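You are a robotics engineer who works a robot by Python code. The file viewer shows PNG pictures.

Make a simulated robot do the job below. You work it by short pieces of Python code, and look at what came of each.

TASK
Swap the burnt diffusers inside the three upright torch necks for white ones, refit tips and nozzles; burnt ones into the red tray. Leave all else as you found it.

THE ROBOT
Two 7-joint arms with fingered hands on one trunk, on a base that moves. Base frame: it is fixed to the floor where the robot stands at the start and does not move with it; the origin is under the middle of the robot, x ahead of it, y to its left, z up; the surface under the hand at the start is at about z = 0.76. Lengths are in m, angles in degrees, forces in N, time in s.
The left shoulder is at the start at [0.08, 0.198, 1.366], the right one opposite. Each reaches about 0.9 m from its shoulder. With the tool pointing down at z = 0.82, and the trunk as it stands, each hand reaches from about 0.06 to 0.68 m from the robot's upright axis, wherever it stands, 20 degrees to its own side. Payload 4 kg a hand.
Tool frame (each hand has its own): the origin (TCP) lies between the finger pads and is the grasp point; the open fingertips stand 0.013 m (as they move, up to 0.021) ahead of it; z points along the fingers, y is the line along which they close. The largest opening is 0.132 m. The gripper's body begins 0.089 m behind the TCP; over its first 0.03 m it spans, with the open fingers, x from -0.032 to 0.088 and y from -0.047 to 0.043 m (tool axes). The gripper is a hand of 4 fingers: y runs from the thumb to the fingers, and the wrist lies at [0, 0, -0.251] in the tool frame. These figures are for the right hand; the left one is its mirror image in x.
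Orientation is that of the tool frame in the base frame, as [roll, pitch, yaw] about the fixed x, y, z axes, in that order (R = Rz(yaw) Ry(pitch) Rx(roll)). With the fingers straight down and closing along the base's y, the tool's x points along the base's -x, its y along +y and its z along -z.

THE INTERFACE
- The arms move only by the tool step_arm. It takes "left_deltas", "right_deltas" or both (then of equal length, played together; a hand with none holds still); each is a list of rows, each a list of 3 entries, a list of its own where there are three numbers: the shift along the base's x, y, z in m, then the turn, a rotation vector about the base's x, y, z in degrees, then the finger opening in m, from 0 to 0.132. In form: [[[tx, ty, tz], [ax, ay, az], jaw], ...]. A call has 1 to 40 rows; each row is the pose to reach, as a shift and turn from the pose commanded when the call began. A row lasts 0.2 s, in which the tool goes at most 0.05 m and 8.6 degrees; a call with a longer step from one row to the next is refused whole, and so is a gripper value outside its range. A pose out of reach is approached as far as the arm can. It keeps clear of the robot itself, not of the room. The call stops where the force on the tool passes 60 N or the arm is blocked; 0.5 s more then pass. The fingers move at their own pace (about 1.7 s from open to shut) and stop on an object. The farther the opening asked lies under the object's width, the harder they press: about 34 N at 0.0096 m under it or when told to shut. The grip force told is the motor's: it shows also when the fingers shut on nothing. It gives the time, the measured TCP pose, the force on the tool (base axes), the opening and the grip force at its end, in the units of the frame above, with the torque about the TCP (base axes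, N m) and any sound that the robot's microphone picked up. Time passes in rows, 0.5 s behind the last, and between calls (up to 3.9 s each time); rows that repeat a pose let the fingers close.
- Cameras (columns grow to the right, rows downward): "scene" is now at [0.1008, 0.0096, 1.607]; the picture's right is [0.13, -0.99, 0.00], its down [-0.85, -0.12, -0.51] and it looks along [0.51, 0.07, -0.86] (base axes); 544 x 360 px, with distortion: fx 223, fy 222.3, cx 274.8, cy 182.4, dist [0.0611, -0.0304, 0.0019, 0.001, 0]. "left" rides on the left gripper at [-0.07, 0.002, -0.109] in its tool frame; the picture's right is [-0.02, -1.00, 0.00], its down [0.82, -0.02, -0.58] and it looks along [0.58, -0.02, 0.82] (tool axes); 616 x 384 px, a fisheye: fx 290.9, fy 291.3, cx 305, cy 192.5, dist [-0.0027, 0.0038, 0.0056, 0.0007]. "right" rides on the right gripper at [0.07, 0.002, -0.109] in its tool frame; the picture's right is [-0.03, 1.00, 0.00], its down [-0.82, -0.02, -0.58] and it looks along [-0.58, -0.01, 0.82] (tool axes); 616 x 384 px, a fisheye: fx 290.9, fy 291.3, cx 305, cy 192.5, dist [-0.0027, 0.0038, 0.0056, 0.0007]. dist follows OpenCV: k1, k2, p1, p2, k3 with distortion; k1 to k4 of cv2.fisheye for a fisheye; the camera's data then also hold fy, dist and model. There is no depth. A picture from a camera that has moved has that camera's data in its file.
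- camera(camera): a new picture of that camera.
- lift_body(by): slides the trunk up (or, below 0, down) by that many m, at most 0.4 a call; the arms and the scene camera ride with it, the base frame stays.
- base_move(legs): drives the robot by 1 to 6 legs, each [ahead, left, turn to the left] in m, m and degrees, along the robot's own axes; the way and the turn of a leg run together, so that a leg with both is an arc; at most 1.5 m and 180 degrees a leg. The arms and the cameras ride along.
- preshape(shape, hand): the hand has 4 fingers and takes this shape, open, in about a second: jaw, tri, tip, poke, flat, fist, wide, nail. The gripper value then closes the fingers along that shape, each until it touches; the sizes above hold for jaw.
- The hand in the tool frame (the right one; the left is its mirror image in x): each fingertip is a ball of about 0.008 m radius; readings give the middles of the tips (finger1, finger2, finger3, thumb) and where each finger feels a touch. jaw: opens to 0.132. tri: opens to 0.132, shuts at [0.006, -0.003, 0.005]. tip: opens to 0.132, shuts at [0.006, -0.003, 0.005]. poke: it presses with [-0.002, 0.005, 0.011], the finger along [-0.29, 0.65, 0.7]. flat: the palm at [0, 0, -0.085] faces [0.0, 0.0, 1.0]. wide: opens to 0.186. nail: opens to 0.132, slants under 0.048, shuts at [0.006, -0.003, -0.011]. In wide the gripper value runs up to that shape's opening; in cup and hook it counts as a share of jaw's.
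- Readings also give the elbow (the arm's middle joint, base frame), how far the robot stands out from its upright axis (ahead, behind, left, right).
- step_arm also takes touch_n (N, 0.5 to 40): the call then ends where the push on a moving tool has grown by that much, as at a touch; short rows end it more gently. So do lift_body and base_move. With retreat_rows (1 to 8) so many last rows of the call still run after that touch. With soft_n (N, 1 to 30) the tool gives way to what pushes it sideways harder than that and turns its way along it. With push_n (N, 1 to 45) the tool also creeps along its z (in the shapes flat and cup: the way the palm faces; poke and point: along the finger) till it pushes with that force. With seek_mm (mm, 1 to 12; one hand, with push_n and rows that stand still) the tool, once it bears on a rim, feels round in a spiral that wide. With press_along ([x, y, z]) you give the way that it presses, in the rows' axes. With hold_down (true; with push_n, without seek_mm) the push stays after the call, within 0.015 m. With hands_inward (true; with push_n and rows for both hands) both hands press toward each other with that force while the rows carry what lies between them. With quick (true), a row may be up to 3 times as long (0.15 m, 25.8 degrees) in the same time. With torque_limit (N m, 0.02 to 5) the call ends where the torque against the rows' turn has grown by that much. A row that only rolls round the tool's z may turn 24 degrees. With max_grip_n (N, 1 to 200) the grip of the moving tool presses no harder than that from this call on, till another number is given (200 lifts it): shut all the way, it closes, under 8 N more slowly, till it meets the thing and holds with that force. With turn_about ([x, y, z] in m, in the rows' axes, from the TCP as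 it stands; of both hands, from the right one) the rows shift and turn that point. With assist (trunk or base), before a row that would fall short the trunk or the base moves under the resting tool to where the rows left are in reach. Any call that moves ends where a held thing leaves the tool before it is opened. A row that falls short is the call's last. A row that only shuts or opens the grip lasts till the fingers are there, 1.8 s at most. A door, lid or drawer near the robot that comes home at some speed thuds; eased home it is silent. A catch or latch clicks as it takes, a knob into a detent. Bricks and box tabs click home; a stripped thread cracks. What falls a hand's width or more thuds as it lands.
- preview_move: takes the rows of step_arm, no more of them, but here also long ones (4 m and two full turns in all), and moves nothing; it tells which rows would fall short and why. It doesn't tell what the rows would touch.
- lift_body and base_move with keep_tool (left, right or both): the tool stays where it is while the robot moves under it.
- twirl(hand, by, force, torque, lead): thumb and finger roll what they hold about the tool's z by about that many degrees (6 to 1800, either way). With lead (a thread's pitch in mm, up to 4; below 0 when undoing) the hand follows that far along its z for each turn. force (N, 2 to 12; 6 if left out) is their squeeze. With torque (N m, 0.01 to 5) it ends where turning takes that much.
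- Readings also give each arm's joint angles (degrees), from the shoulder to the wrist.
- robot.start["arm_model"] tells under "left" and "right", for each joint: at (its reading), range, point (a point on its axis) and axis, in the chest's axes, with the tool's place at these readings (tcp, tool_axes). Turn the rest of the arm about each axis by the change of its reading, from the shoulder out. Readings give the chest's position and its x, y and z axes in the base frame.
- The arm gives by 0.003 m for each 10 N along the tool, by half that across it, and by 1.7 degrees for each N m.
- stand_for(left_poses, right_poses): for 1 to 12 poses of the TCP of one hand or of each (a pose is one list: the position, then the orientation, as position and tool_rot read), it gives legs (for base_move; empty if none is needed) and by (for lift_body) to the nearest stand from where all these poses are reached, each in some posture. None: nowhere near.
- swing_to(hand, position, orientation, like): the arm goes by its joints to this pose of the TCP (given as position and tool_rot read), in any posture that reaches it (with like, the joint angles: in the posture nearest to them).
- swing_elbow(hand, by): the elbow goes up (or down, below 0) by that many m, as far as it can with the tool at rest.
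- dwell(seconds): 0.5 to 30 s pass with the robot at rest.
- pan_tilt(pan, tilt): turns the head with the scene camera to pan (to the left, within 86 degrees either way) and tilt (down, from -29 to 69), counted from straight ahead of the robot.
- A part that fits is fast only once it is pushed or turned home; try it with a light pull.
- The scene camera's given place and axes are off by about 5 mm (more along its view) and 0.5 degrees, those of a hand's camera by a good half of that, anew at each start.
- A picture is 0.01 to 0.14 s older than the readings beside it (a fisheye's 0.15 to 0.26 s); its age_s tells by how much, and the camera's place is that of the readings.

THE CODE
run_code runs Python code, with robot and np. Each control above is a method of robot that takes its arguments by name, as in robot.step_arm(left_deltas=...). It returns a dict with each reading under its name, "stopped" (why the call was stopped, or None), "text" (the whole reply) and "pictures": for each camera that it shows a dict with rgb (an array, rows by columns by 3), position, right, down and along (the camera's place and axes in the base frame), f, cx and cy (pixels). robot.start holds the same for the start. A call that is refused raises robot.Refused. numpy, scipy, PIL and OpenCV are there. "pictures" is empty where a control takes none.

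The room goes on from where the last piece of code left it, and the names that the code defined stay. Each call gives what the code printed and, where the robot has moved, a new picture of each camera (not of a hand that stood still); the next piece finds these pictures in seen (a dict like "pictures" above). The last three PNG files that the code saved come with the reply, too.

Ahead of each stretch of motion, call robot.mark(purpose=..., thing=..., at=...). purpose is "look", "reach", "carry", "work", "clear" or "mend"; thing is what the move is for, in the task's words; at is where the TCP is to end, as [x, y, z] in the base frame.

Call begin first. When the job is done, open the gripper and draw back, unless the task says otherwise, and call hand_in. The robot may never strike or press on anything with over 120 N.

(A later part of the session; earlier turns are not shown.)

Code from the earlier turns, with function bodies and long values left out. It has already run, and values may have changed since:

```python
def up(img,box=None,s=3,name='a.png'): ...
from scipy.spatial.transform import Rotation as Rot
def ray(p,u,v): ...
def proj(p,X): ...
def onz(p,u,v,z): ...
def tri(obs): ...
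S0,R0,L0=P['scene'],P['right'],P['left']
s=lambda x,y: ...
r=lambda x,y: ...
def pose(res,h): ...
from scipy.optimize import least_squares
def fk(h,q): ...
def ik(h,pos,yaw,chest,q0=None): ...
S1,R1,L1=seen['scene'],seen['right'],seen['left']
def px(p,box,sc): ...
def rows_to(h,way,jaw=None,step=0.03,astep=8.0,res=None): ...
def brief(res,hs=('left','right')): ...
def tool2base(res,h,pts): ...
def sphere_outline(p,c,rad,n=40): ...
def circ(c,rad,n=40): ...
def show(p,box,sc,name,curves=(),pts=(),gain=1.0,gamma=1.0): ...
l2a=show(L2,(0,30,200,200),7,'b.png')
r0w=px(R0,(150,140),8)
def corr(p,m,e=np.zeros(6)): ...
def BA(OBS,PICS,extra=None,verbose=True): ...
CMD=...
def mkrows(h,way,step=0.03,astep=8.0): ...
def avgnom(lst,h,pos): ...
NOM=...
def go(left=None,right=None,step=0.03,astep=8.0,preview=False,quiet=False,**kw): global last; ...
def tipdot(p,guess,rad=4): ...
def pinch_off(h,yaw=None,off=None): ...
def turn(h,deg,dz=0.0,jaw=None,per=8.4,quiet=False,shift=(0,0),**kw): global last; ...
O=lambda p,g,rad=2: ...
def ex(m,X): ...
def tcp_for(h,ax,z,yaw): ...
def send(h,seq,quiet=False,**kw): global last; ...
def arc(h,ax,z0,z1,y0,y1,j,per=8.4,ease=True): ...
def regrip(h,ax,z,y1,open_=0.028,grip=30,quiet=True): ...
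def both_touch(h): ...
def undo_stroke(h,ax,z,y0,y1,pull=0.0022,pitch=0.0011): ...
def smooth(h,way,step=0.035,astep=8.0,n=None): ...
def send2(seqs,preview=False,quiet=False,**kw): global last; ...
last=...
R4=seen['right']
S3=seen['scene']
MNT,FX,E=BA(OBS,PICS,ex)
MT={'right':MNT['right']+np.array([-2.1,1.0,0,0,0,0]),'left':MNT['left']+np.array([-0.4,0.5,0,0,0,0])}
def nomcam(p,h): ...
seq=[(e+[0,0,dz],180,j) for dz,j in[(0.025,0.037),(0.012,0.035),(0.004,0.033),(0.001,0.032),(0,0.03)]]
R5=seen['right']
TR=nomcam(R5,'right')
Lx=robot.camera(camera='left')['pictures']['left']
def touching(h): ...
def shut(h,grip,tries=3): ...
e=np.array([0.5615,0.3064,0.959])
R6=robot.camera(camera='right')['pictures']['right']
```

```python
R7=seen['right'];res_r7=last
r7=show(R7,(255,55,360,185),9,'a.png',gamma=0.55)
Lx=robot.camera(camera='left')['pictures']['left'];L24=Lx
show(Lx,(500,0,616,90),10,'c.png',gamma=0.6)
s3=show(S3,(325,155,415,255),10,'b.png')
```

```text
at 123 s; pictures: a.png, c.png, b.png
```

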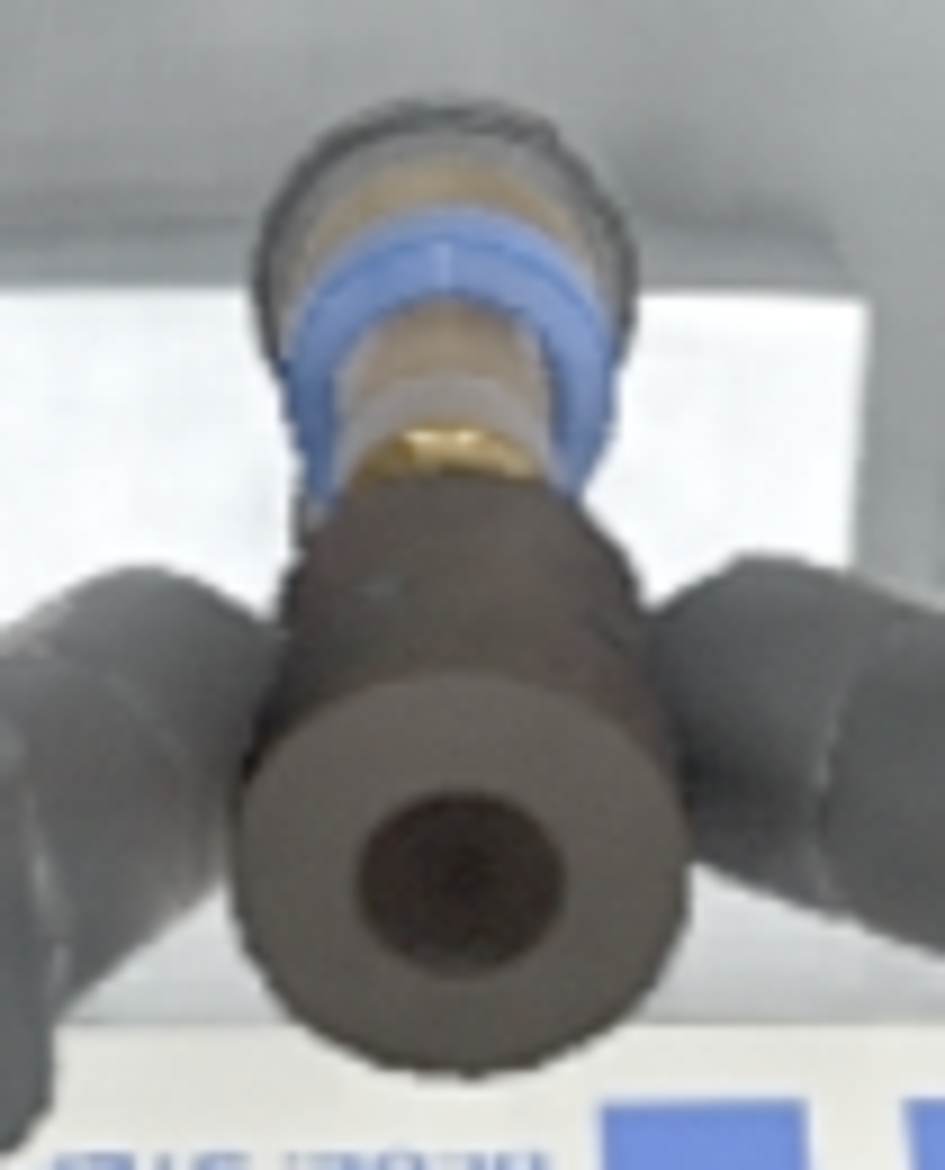

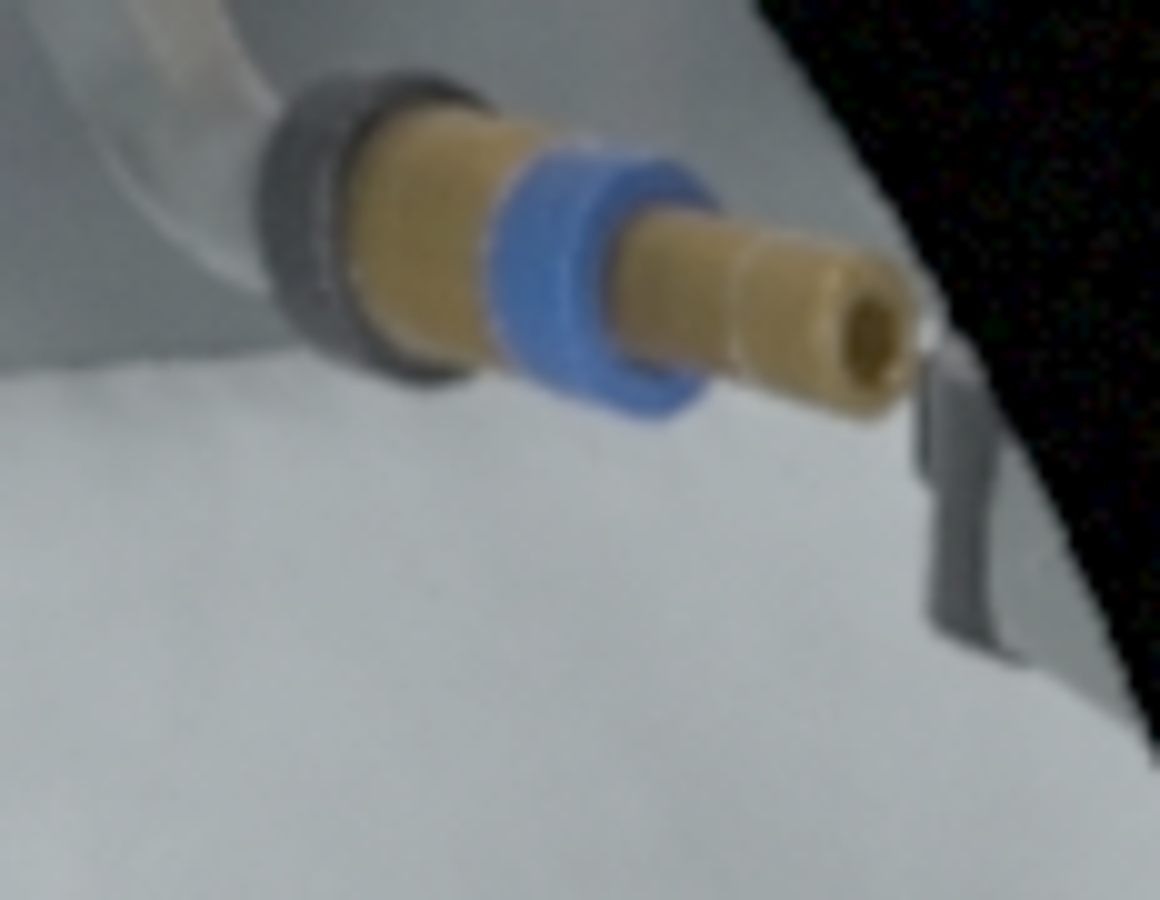

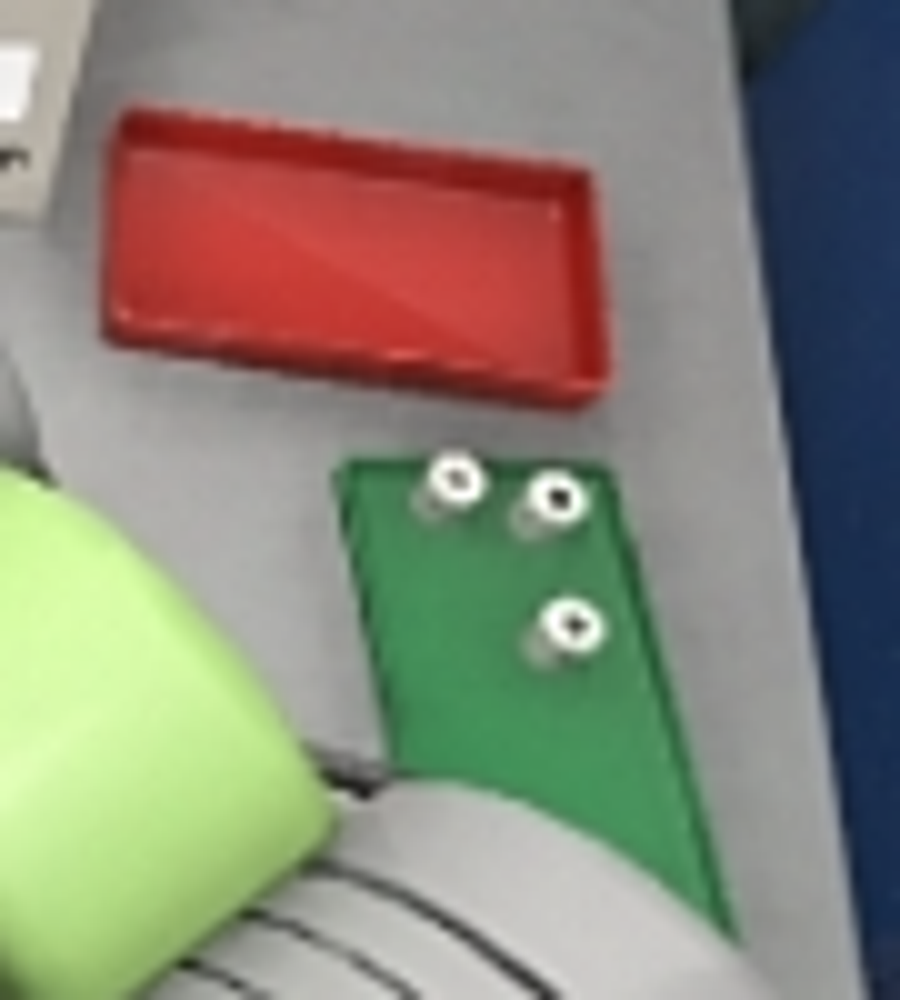

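```python
def cw(obs):
    out=[]
    for p,u,v in obs:
        cam='scene' if p['model']!='fisheye' else ('right' if any(p is q for q in (R0,R1,R4,R7)) else 'left')
        out.append((corr(p,MNT[cam]),u,v))
    return tri(out)
print('far left',cw([r(835,727),s3(118,108),l2a(645,1150)]))
print('far right',cw([r(556,722),s3(590,168),l2a(222,1118)]))
print('near left',cw([r(843,628),s3(103,325),l2a(525,798)]))
print('near right',cw([r(532,625),s3(610,385),l2a(100,820)]))
print('green far left',cw([r0w(992,655),s3(338,465),l2a(303,615)]))
print('green far right',cw([r0w(472,708),s3(612,466),l2a(100,697)]))
for nm,a,b in[('W1',r0w(504,427),s3(572,625)),('W2',r0w(566,670),s3(557,497)),('W3',r0w(771,680),s3(456,480))]: print(nm,cw([a,b]),FX[nm])
TR=nomcam(R7,'right')
show(R7,(330,100,500,230),7,'a.png',gamma=0.55,pts=proj(TR,[[0.026,y,z] for y in(0.03,0.04,0.05,0.06) for z in(0,-0.01,-0.02,-0.03)]))
```

```text
far left (array([ 0.7303, -0.0785,  0.7906]), [0.0014745758297425738, 0.00342691662717099, 0.002154214396849703])
far right (array([ 0.7297, -0.2798,  0.7851]), [0.0021091577719115602, 0.004260413065899214, 0.00357839039758492])
near left (array([ 0.6263, -0.0759,  0.7874]), [0.0027403381781452986, 0.003759815485870656, 0.0012431698138681685])
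near right (array([ 0.6242, -0.2736,  0.7855]), [0.0003804444823238696, 0.001978884439488607, 0.002333297506717943])
green far left (array([ 0.5829, -0.172 ,  0.7641]), [0.001827426726045785, 0.0022821331196749015, 0.003815153122590633])
green far right (array([ 0.5949, -0.2778,  0.7675]), [0.00038929272196863734, 0.0038232163737571237, 0.0036445045991338153])
W1 (array([ 0.5219, -0.2522,  0.7762]), [0.00030735353804465333, 0.0003073535380447163]) [ 0.5141 -0.246   0.7878]
W2 (array([ 0.5764, -0.2519,  0.7773]), [0.00029221086028686615, 0.00029221086028685325]) [ 0.5677 -0.2461  0.7874]
W3 (array([ 0.5768, -0.2122,  0.7799]), [0.0003212048790414616, 0.00032120487904143264]) [ 0.5704 -0.2086  0.7873]
at 123 s; pictures: a.png
```

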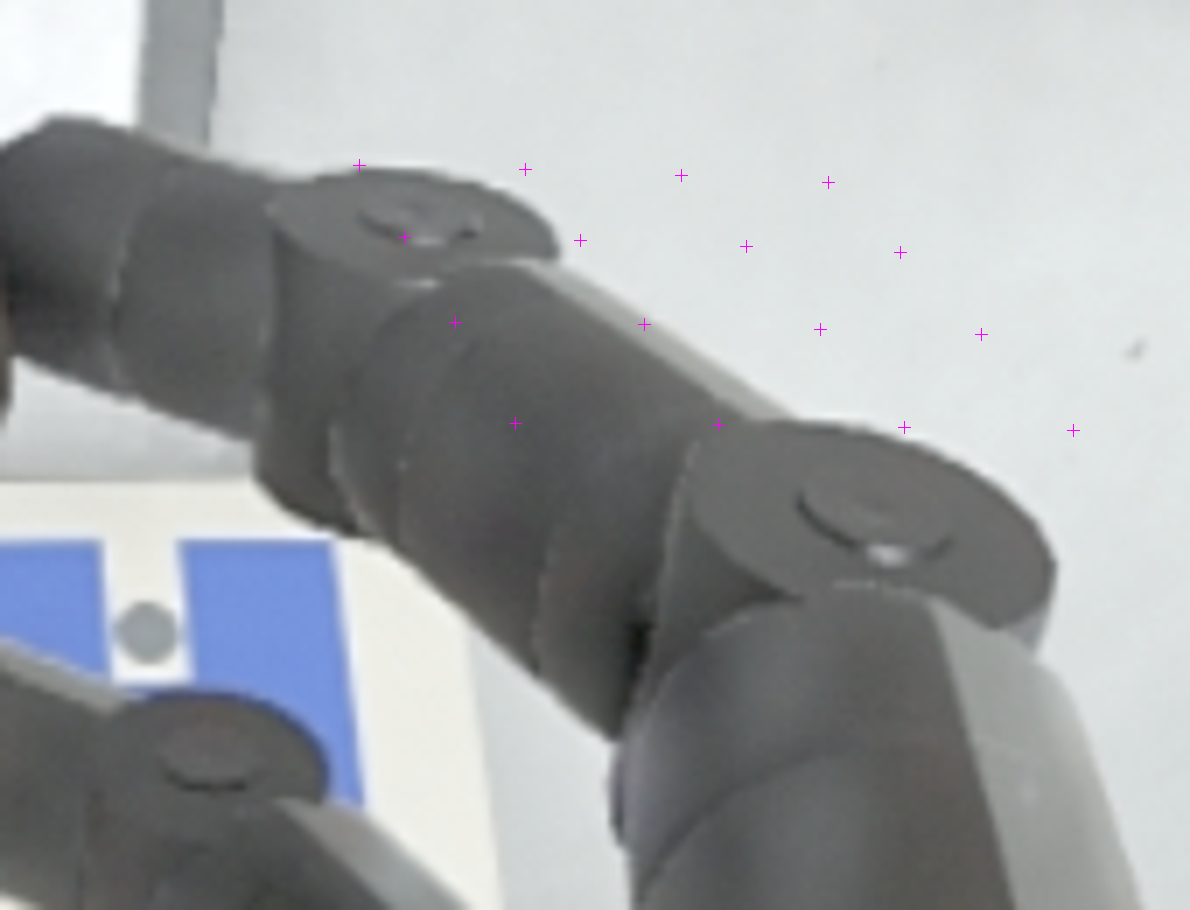

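```python
AXR={'L':np.array([0.5435,0.3064])}
sr=smooth('right',[([0.556,0.28,1.028],None,None),([0.56,0.08,1.03],None,None),([0.60,-0.04,0.99],None,None),([0.655,-0.125,0.88],None,None),([0.670,-0.138,0.82],None,None),([0.670,-0.138,0.795],None,None)],step=0.042)
ok=send2({'right':sr},preview=True)
ok2=send2({'right':sr+[(np.array([0.670,-0.138,0.776]),180,0.0)]},preview=True)
if ok and ok2:
    robot.mark(purpose='carry',thing='burnt diffuser of the left torch neck',at=[0.670,-0.138,0.781])
    send2({'right':sr})
```

```text
18 rows: ['every row is in reach']
19 rows: ['every row is in reach']
t 128.1 stopped None
right [0.6702, -0.1399, 0.7933] [-180.0, -0.1, -180.0] F [0.5, 0.5, -0.3] T [0.01, 0.0, 0.0] open 0.0114 12.3 tip
   tips [[0.0189, 0.0138, 0.0051], [-0.0175, 0.0051, 0.0039], [-0.0176, -0.0058, 0.0039], [0.0181, -0.014, 0.0045]] q [4.7, 38.0, 14.2, 25.7, 152.2, 93.1, 57.5]
  > left_touch: [[-0.0175, 0.0072, 0.0036], -, -, [-0.0189, -0.0074, 0.0032]]
  > right_touch: [[0.0188, 0.0096, 0.0046], -, -, [0.0181, -0.0104, 0.0045]]
  > right joints allow a turn about the tool's z of: [110.0, -230.0]
   read-cmd mm right [ 0.2 -1.9 -1.7]
   chest [0.0441, 0.1031, 1.3513]
at 128 s; pictures: scene, right
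```

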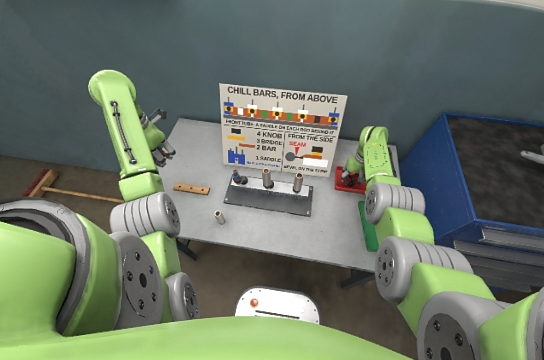

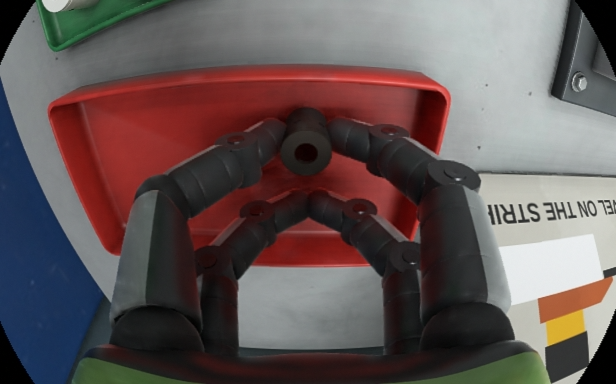

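```python
R8=seen['right']
def lower(h,zmin,touch=1.5,step=0.003,quiet=False):
    c=CMD[h];p=c['p'].copy();n=int(np.ceil((p[2]-zmin)/step))
    return send(h,[(np.array([p[0],p[1],p[2]+(zmin-p[2])*i/n]),c['yaw'],c['j']) for i in range(1,n+1)],touch_n=touch,quiet=quiet)
def open_(h,j,quiet=True):
    c=CMD[h];return send(h,[(c['p'],c['yaw'],j)],quiet=quiet)
lower('right',0.773,touch=2.0)
if last['stopped']:
    robot.mark(purpose='clear',thing='burnt diffuser of the left torch neck',at=[0.670,-0.138,0.83])
    open_('right',0.032,quiet=False)
    W={k:FX[k].copy() for k in('W1','W2','W3')}
    tgt=tcp_for('right',W['W3'],0.822,285)
    sr=smooth('right',[([0.670,-0.138,0.825],None,None),([0.63,-0.16,0.845],225,None),(tgt+[0,0,0.008],280,None),(tgt,285,0.034)],step=0.025)
    if send2({'right':sr},preview=True):
        robot.mark(purpose='reach',thing='white diffuser',at=tgt.tolist())
        send2({'right':sr})
```

```text
t 130.0 stopped stopped in row 7 (right hand): the force on the tool changed by as much as was asked; the commanded pose now lies on the row's line, as far along as the tool got
right [0.6696, -0.1386, 0.7821] [-180.0, -0.1, -180.0] F [0.1, 0.3, 0.9] T [0.0, 0.04, 0.0] open 0.0111 12.4 tip
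   tips [[0.0183, 0.0144, 0.0052], [-0.0175, 0.0051, 0.0039], [-0.0176, -0.0058, 0.0039], [0.0176, -0.0151, 0.0043]] q [4.5, 39.8, 11.1, 24.7, 153.4, 90.1, 58.9]
  > left_touch: [[-0.0183, 0.0062, 0.003], -, -, [-0.0191, -0.0071, 0.0032]]
  > right_touch: [[0.0192, 0.0085, 0.0047], -, -, [0.0183, -0.01, 0.0042]]
  > right joints allow a turn about the tool's z of: [110.0, -230.0]
  > stopped in row 7 (right hand): the force on the tool changed by as much as was asked; the commanded pose now lies on the row's line, as far along as the tool got
   read-cmd mm [-0.4 -0.6  0. ] cmd {'p': array([ 0.67  , -0.138 ,  0.7821]), 'j': np.float64(0.0), 'yaw': np.float64(180.0)} mean None
t 131.5 stopped None
right [0.6692, -0.1385, 0.7819] [-180.0, -0.1, -180.0] F [-0.3, 0.2, -0.9] T [-0.01, 0.0, 0.01] open 0.0315 0.0 tip
   tips [[0.0181, 0.0236, 0.0047], [-0.0189, 0.0238, 0.0042], [-0.0182, -0.0234, 0.0051], [0.0181, -0.0245, 0.0054]] q [4.5, 39.6, 11.3, 24.9, 153.3, 90.2, 58.8]
  > left_touch: [[-0.0182, 0.0062, 0.0023], -, -, [-0.0191, -0.0075, 0.0032]]
  > right joints allow a turn about the tool's z of: [110.0, -230.0]
   read-cmd mm [-0.8 -0.5 -0.2] cmd {'p': array([ 0.67  , -0.138 ,  0.7821]), 'j': 0.032, 'yaw': np.float64(180.0)} mean [0.13, -0.26, 0.59]
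18 rows: ['every row is in reach']
t 136.3 stopped None
right [0.5644, -0.1887, 0.8221] [180.0, -0.1, -75.2] F [-0.2, 0.0, 0.3] T [0.02, -0.06, 0.01] open 0.0333 0.1 tip
   tips [[0.0178, 0.0251, 0.0051], [-0.0178, 0.0249, 0.0049], [-0.0174, -0.0254, 0.0044], [0.0185, -0.0247, 0.0059]] q [12.0, -2.6, 54.4, 37.9, 144.9, 108.9, -61.8]
  > left_touch: [[-0.0182, 0.0065, 0.0026], -, -, [-0.0197, -0.0069, 0.0024]]
  > right joints allow a turn about the tool's z of: [240.0, -110.0]
   read-cmd mm right [-1.4  2.5  0.1]
   chest [0.0434, 0.1025, 1.3558]
at 136 s; pictures: scene, right
```

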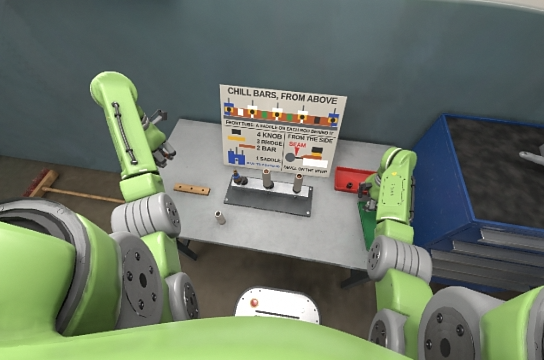

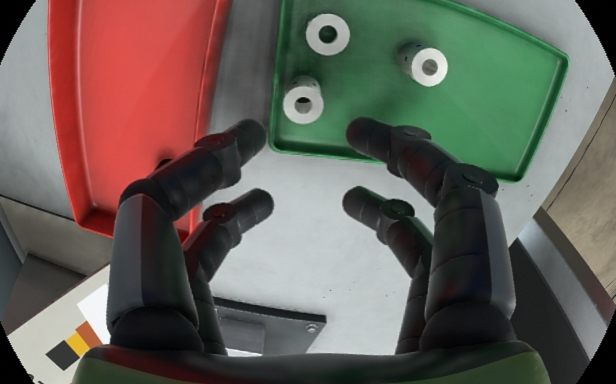

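```python
def edge_fit(p,h,c0,r,fixz=None,sign=+1,search=3.0,chan=None,arc_=(0,360),freer=False,it=3,T=None):
    """fit a horizontal circle (tool frame) to image edges; sign=+1: brighter inside"""
    T=T or nomcam(p,h);g=np.asarray(p['rgb']).astype(np.float32);g=g.mean(2) if chan is None else g@np.array(chan,np.float32)
    from scipy.ndimage import map_coordinates,gaussian_filter
    g=gaussian_filter(g,0.5);c=np.array(c0,float);rr=r
    t=np.radians(np.linspace(arc_[0],arc_[1],72,endpoint=False));U=np.stack([np.cos(t),np.sin(t),0*t],1)
    for k in range(it):
        uv=proj(T,c+rr*U);n=proj(T,c+rr*1.05*U)-uv;n/=np.linalg.norm(n,axis=1)[:,None]
        sv=np.linspace(-search,search,49)*(1 if k==0 else 0.6)
        pts=uv[:,None]+n[:,None]*sv[None,:,None]
        prof=map_coordinates(g,[pts[...,1],pts[...,0]],order=3,mode='nearest')
        gr=-sign*np.gradient(prof,axis=1) if sign else np.abs(np.gradient(prof,axis=1))
        j=gr.argmax(1);Ept=pts[np.arange(len(t)),j];w=gr.max(1);w=np.clip(w/np.median(w),0,1)
        rays=[ray(T,*e) for e in Ept];o=rays[0][0];D=np.array([q[1] for q in rays])
        def f(x):
            z=fixz if fixz is not None else x[2];R_=x[2] if (freer and fixz is not None) else r
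            X=o+D*((z-o[2])/D[:,2])[:,None];return w*(np.linalg.norm(X[:,:2]-x[:2],axis=1)-R_)*1000
        x0=np.r_[c[:2],rr if (freer and fixz is not None) else c[2]]
        x=least_squares(f,x0 if (fixz is None or freer) else x0[:2],loss='soft_l1',f_scale=0.15,x_scale=0.001).x
        c[:2]=x[:2]
        if fixz is None:c[2]=x[2]
        else:
            c[2]=fixz
            if freer: rr=x[2]
    return c,rr,float(np.median(np.abs(f(x))))
def toolpt(p,h,u,v,z):
    o,d=ray(nomcam(p,h),u,v);return o+d*(z-o[2])/d[2]
R9=seen['right'];res_r9=last;TR=nomcam(R9,'right');cur=[]
for nm,uv in[('W3',(303,105)),('W2',(328,34)),('W1',(429,67))]:
    c0=toolpt(R9,'right',*uv,0.034)
    c,rr,e=edge_fit(R9,'right',c0,0.0098,fixz=0.034,freer=True,chan=[.5,0,.5]);ci,ri,ei=edge_fit(R9,'right',c0,0.0043,fixz=0.034,freer=True,sign=-1)
    print(nm,c,rr,e,ci,ri,tool2base(last,'right',c));cur+=[proj(TR,circ(c,rr)),proj(TR,circ(ci,ri))]
    if nm=='W3': w3t=c.copy()
c,rr,e=edge_fit(R5,'right',[0.0162,0,-0.005],0.0098,fixz=-0.005,freer=True,sign=0,arc_=(100,260));print('burnt on neck',c,rr,e)
c,rr,e=edge_fit(R4,'right',[0.0165,0,0.0294],0.0098,fixz=0.0294,freer=True,sign=0,arc_=(80,280));print('burnt on neck',c,rr,e)
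show(R9,(250,0,470,180),6,'a.png',cur)
```

```text
W3 [ 0.0224 -0.001   0.034 ] 0.01006500363705877 0.07639883671197617 [ 0.0223 -0.001   0.034 ] 0.004384667517850569 [ 0.5711 -0.2101  0.7881]
W2 [0.0577 0.0112 0.034 ] 0.010072624841874817 0.049212087632211986 [0.0578 0.0112 0.034 ] 0.004301496553770322 [ 0.5683 -0.2474  0.7882]
W1 [0.0442 0.0629 0.034 ] 0.010072318665208834 0.040961554129746905 [0.0442 0.0628 0.034 ] 0.004377498551599534 [ 0.5149 -0.2475  0.7882]
burnt on neck [ 0.0161  0.0001 -0.005 ] 0.009945164050115371 0.03923196390661471
burnt on neck [ 0.0162 -0.0005  0.0294] 0.009946258897187208 0.08277156629043526
at 136 s; pictures: a.png
```

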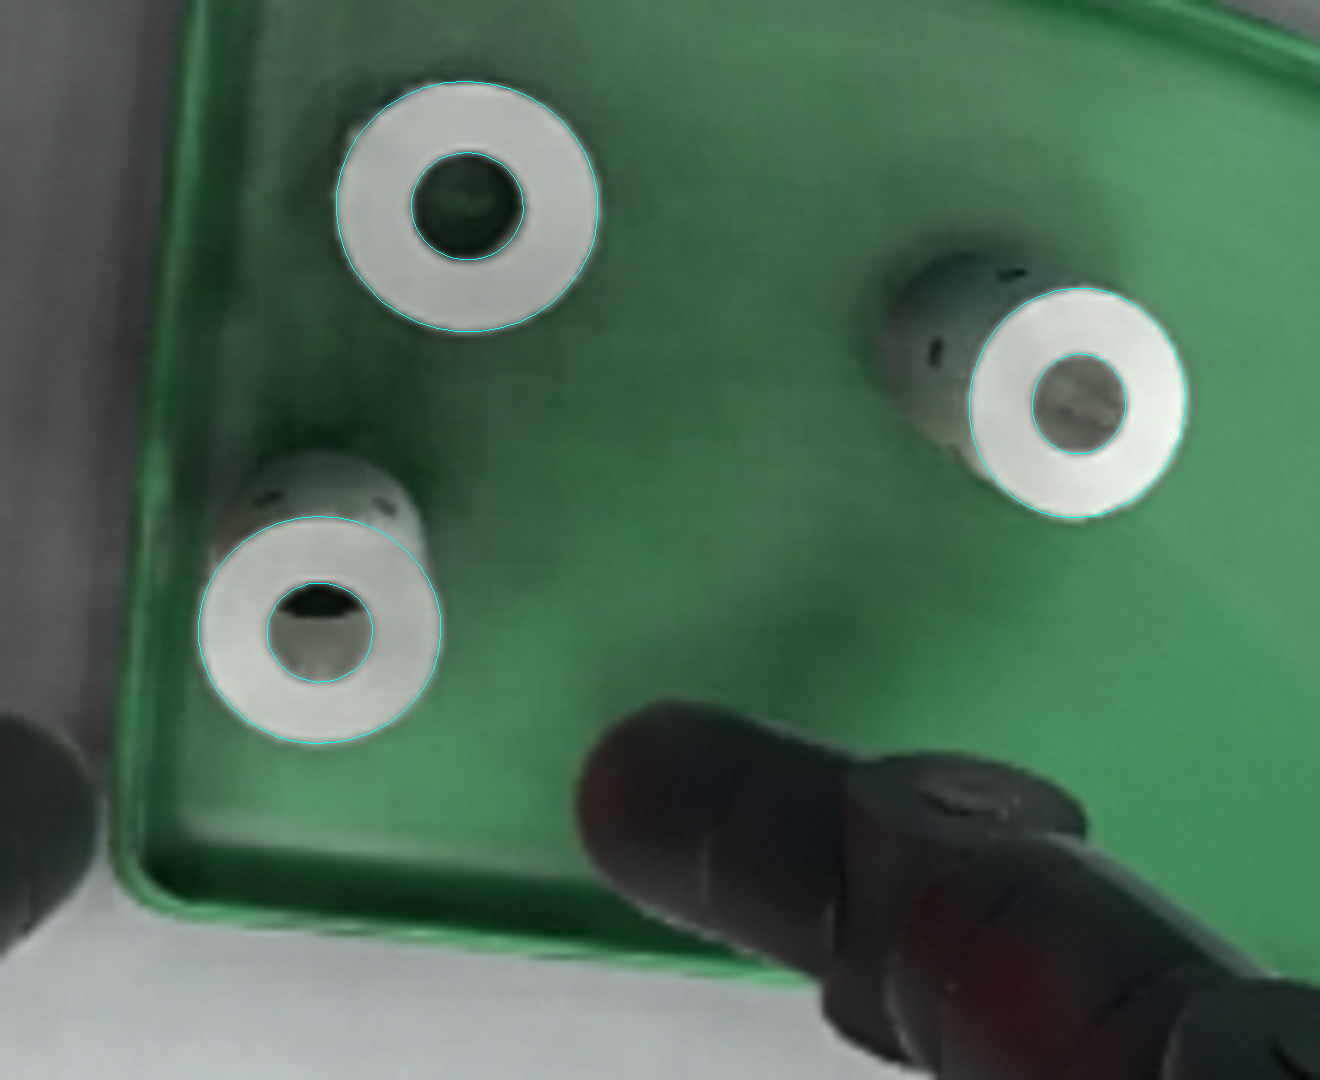

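```python
def tvec(h,v): return Rot.from_euler('xyz',[180,0,CMD[h]['yaw']],degrees=True).apply(np.array(v,float))
c=CMD['right']
lag=c['p']-np.array(last['right_position']);lag[2]=0
e=c['p']+tvec('right',[w3t[0]-0.018,w3t[1],0])-0.5*lag;e[2]=0.786
robot.mark(purpose='reach',thing='white diffuser',at=e.tolist())
send('right',[(e+[0,0,dz],285,0.032) for dz in(0.026,0.018,0.011,0.005,0.0015,0)],touch_n=4)
R10=robot.camera(camera='right')['pictures']['right']
cc,rr,er=edge_fit(R10,'right',[0.018,0,-0.0025],0.01005,chan=[.5,0,.5],search=7);print(cc,er)
cc2,rr,er=edge_fit(R10,'right',cc,0.01005,fixz=-0.0025,freer=True,chan=[.5,0,.5]);print(cc2,rr,er)
show(R10,(220,60,400,220),6,'a.png',[proj(TR,circ(cc,0.01005))])
```

```text
t 138.3 stopped None
right [0.5678, -0.1931, 0.7869] [180.0, -0.1, -75.3] F [0.0, -0.2, -0.8] T [0.0, 0.01, 0.01] open 0.0315 0.1 tip
   tips [[0.0172, 0.0242, 0.0049], [-0.0177, 0.0244, 0.0052], [-0.0178, -0.0244, 0.0052], [0.0177, -0.0237, 0.0054]] q [12.5, 1.5, 47.2, 35.8, 148.3, 101.8, -58.9]
  > left_touch: [[-0.0179, 0.006, 0.0036], -, -, [-0.0182, -0.0072, 0.0027]]
  > right joints allow a turn about the tool's z of: [230.0, -120.0]
   read-cmd mm [0.6 0.8 0.9] cmd {'p': array([ 0.5672, -0.1939,  0.786 ]), 'j': 0.032, 'yaw': 285} mean None
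[ 0.0172  0.0015 -0.0006] 0.044621381904877605
[ 0.0182  0.0014 -0.0025] 0.009872203989964336 0.03501059314606235
at 138 s; pictures: scene, right, a.png
```

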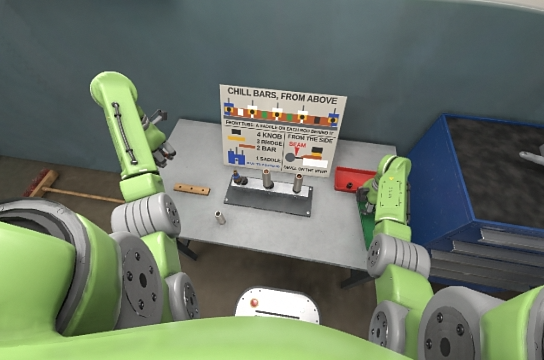

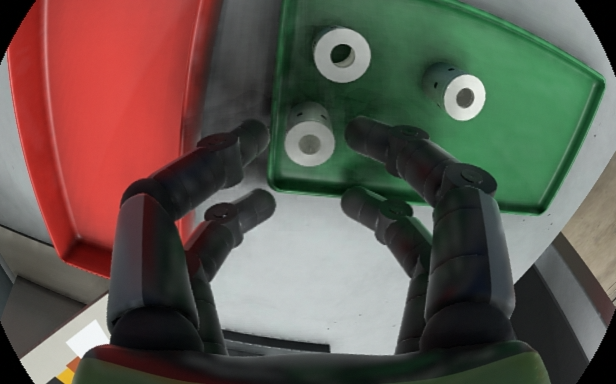

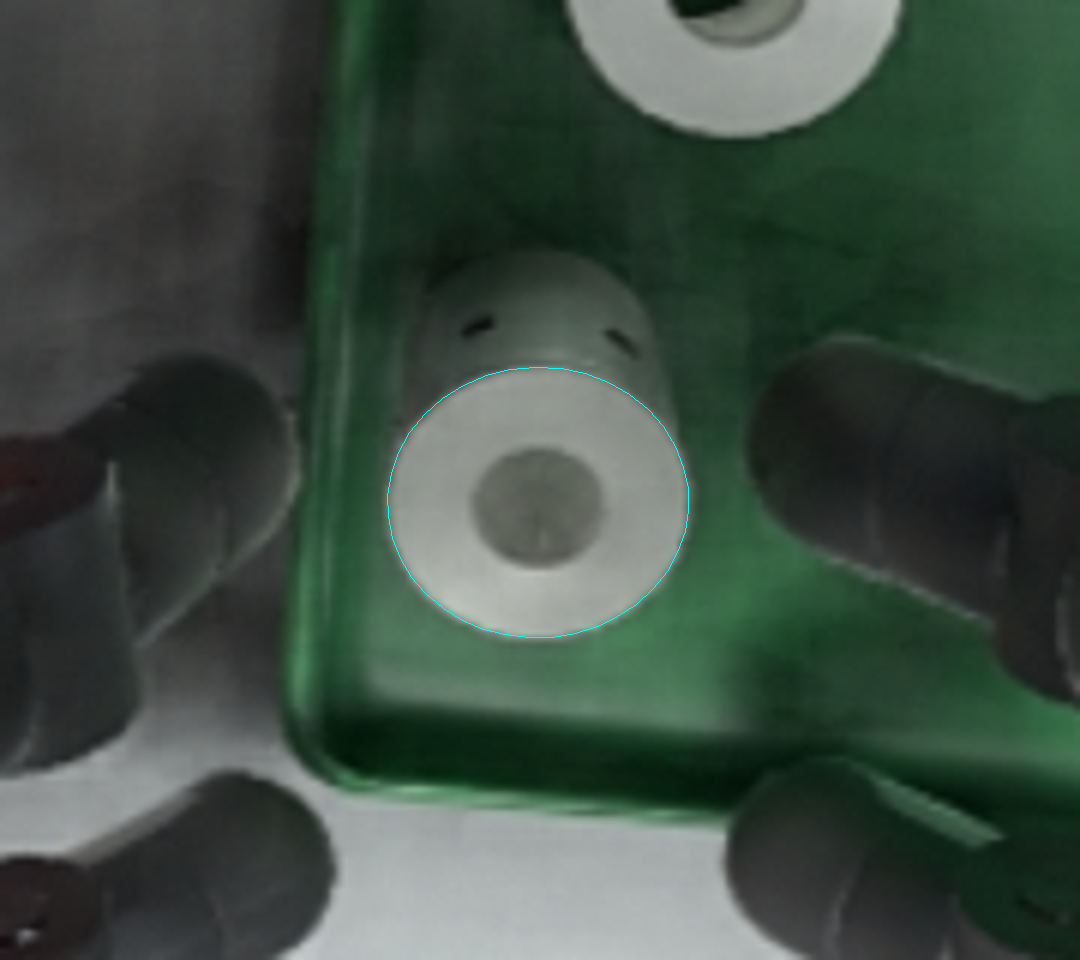

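```python
e=CMD['right']['p']+tvec('right',[-0.0005,0.0013,0.0012])
send('right',[(e,285,0.027),(e,285,0.0),(e,285,0.0)],max_grip_n=12,quiet=True)
ok=touching('right') or shut('right',12)
brief(last,('right',))
if ok:
    tgt=np.array([0.5615,0.3064,1.005])
    sr=smooth('right',[(e+[0,0,0.04],None,None),([0.53,-0.10,0.93],250,None),([0.50,0.0,1.01],220,None),([0.51,0.12,1.03],195,None),([0.54,0.26,1.03],180,None),(tgt+[-0.003,-0.008,0.012],180,None),(tgt,180,None)],step=0.036)
    if send2({'right':sr},preview=True):
        robot.mark(purpose='carry',thing='white diffuser',at=tgt.tolist())
        send2({'right':sr+[sr[-1]]})
```

```text
t 139.8 stopped None
right [0.5645, -0.1941, 0.7837] [180.0, -0.1, -75.2] F [0.3, -0.6, 1.3] T [-0.03, 0.01, 0.0] open 0.0166 11.9 tip
   tips [[0.0172, 0.0152, 0.0033], [-0.0177, 0.0053, 0.0006], [-0.018, -0.0058, 0.0015], [0.0183, -0.0151, 0.0039]] q [12.5, 1.1, 47.1, 36.1, 148.4, 101.5, -58.7]
  > left_touch: [[-0.0184, 0.0061, 0.0037], -, -, [-0.0198, -0.0076, 0.0028]]
  > right_touch: [[0.0187, 0.01, 0.0039], -, -, [0.0192, -0.0093, 0.0037]]
  > right joints allow a turn about the tool's z of: [230.0, -120.0]
21 rows: ['every row is in reach']
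t 144.9 stopped None
right [0.5602, 0.3065, 1.0046] [-179.9, 0.1, 180.0] F [-0.5, 0.5, -0.1] T [-0.02, 0.02, -0.02] open 0.0152 11.9 tip
   tips [[0.0177, 0.0146, 0.0057], [-0.0177, 0.0053, 0.0006], [-0.018, -0.0058, 0.0015], [0.0176, -0.0139, 0.004]] q [-42.5, 49.4, 9.9, 49.8, 125.8, 140.1, 78.5]
  > left_touch: [[-0.0182, 0.0056, 0.003], -, -, [-0.0183, -0.0064, 0.0028]]
  > right_touch: [[0.0185, 0.0095, 0.0053], -, -, [0.0187, -0.0089, 0.0042]]
  > right joints allow a turn about the tool's z of: [90.0, -260.0]
   read-cmd mm right [-1.3  0.1 -0.4]
   chest [0.0432, 0.1058, 1.357]
at 145 s; pictures: scene, right
```

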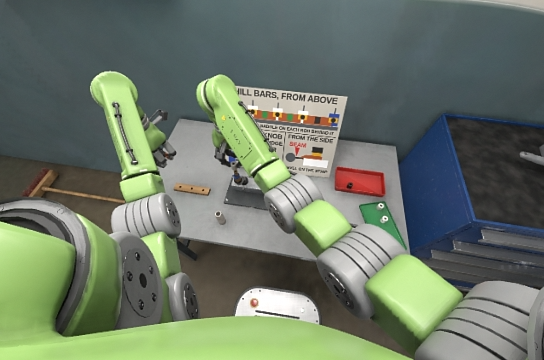

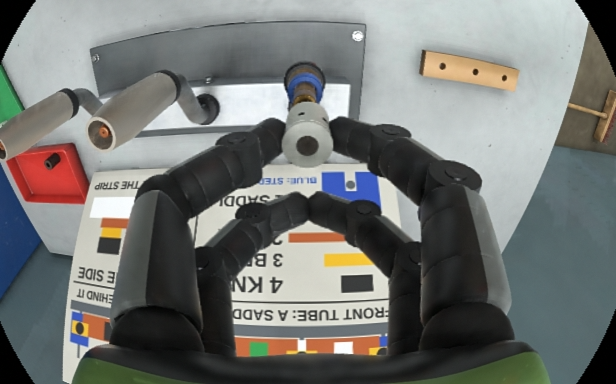

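```python
S4=seen['scene'];R11=seen['right'];res_r11=last
s4=show(S4,(325,155,425,270),8,'a.png')
s3b=show(S3,(325,155,425,270),8,'b.png')
r11=show(R11,(255,55,360,185),9,'c.png',gamma=0.7)
```

```text
at 145 s; pictures: a.png, b.png, c.png
```

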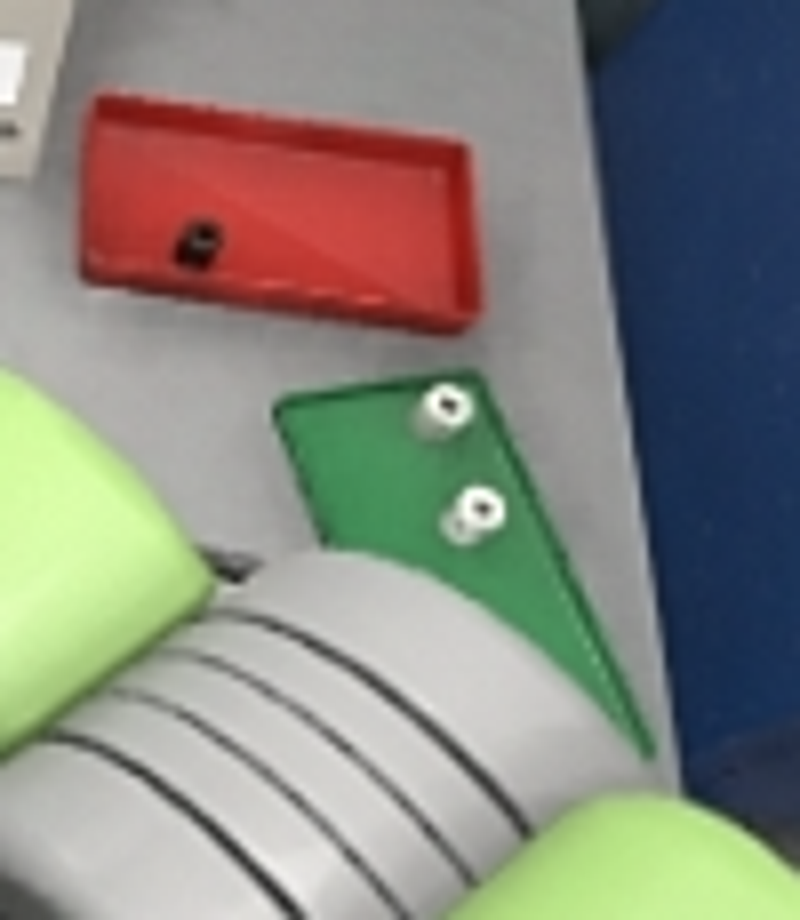

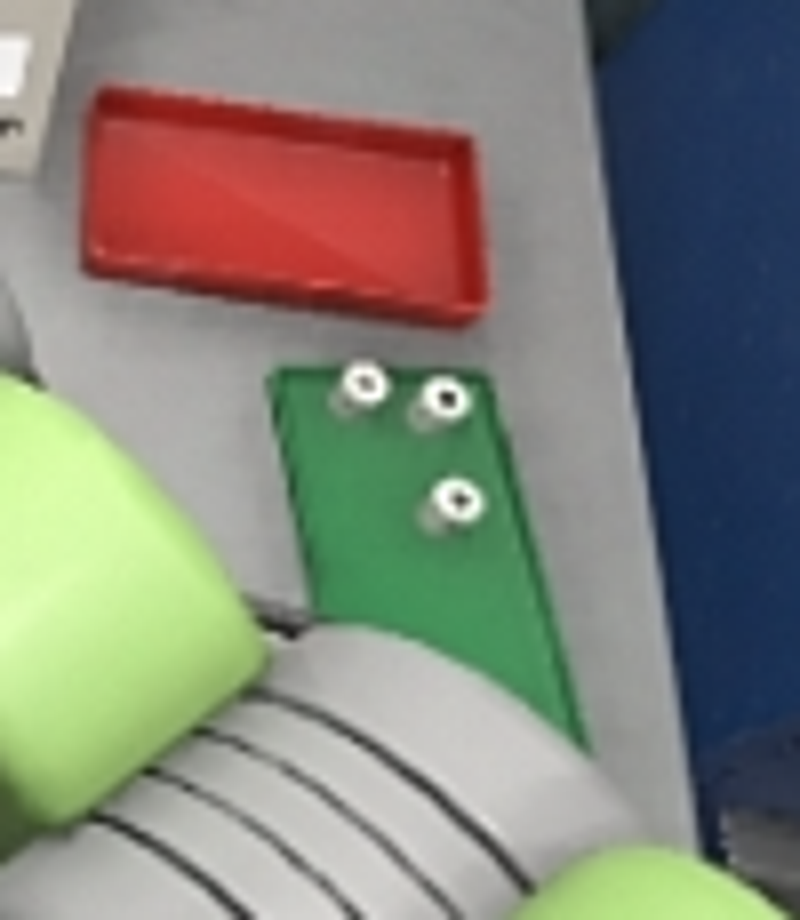

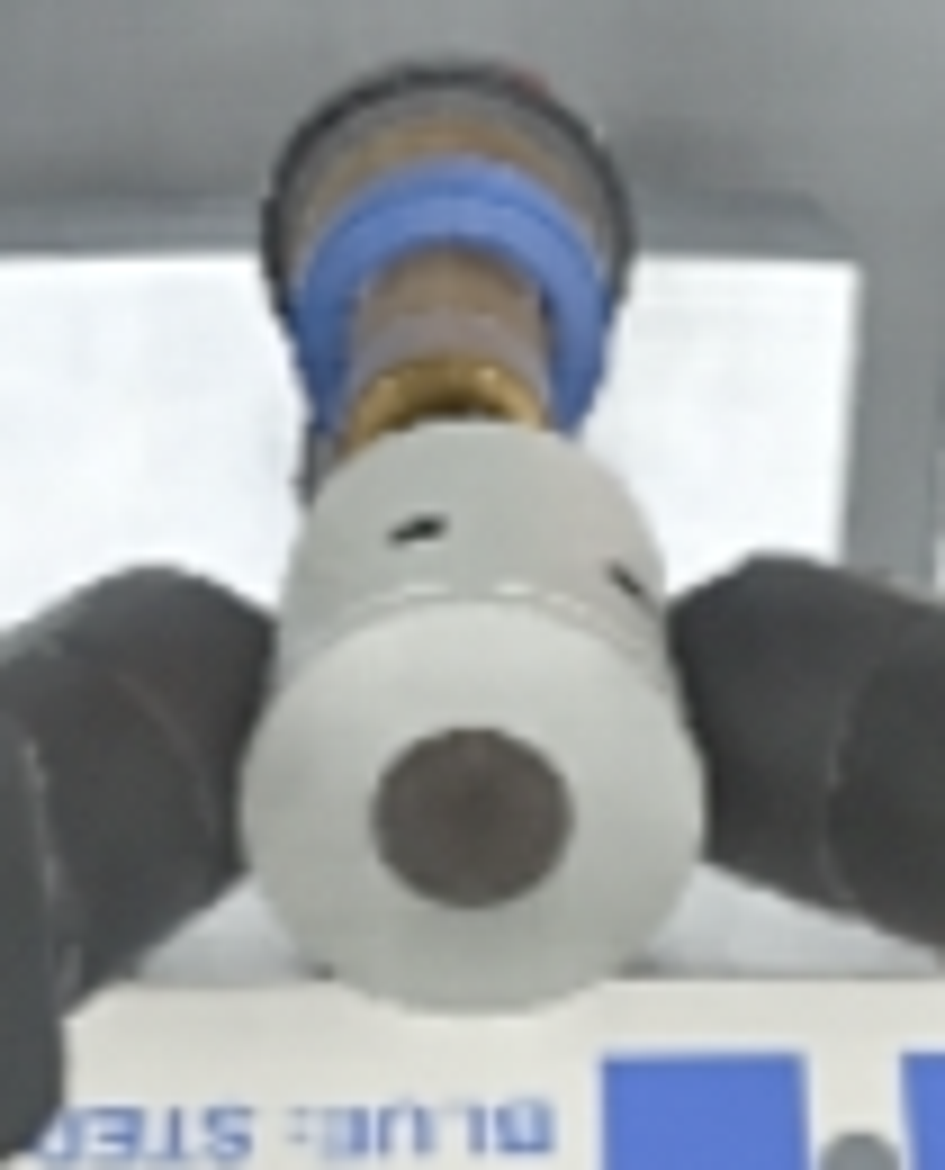

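```python
TR=nomcam(R11,'right')
ci,ri,e_=edge_fit(R11,'right',toolpt(R11,'right',307,145,-0.003),0.00435,fixz=-0.003,freer=True,sign=-1);print('hole',ci,ri,e_)
ct,rt,e_=edge_fit(R11,'right',ci,0.01,fixz=-0.003,freer=True,sign=0,arc_=(60,300));print('top',ct,rt,e_)
cb,rb,e_=edge_fit(R11,'right',[ci[0],ci[1],0.021],0.0097,fixz=0.021,sign=0,arc_=(-65,65));print('bottom',cb,rb,e_)
# same on the burnt one just after lifting
cib,rib,e_=edge_fit(R7,'right',toolpt(R7,'right',306,152,-0.0065),0.00435,fixz=-0.0065,freer=True,sign=-1);print('burnt hole',cib,rib,e_)
cbb,_,e_=edge_fit(R7,'right',[cib[0],cib[1],0.0175],0.0097,fixz=0.0175,sign=0,arc_=(-65,65));print('burnt bottom',cbb,e_)
# collar of the neck (outer silhouette) and blue ring
for nm,p,z0 in[('R11',R11,1.0046),('R7',R7,0.9964),('R5',R5,0.9589),('R6',R6,0.9592),('R4',R4,0.9934)]:
    cc,rc,e_=edge_fit(p,'right',[0.018,0,z0-0.908],0.0142,fixz=z0-0.908,freer=True,sign=-1,arc_=(-100,100),search=4);print(nm,'collar',cc,rc,e_)
    if nm=='R11': c11=(cc,rc)
tube=[proj(TR,circ([c11[0][0],c11[0][1],1.0046-0.962],0.0062))]
show(R11,(255,55,360,185),9,'c.png',[proj(TR,circ(ct,rt)),proj(TR,circ(cb,rb)),proj(TR,circ(*c11))]+tube,gamma=0.7)
Lx=robot.camera(camera='left')['pictures']['left']
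show(Lx,(500,0,616,90),10,'b.png',gamma=0.6)
```

```text
hole [ 0.0178  0.0005 -0.003 ] 0.004384310989026716 0.032337310243128733
top [ 0.0179  0.0005 -0.003 ] 0.010113845864173172 0.054901773752693374
bottom [0.0189 0.0008 0.021 ] 0.0097 0.07566371510839548
burnt hole [ 0.0165 -0.0001 -0.0065] 0.004484675637385701 0.031207583850354458
burnt bottom [ 0.018  -0.0003  0.0175] 0.203445498910583
R11 collar [ 0.0193 -0.0002  0.0966] 0.014537763069106828 0.15211496048066817
R7 collar [ 0.0179 -0.0004  0.0884] 0.014534403204678746 0.20433228596049202
R5 collar [ 0.0162 -0.0007  0.0509] 0.014453297841434402 0.1274515364858897
R6 collar [0.0178 0.0001 0.0512] 0.014359295293730454 0.19790060204676238
R4 collar [ 0.017  -0.0009  0.0854] 0.014451380411779683 0.29285543414261883
at 145 s; pictures: c.png, b.png
```

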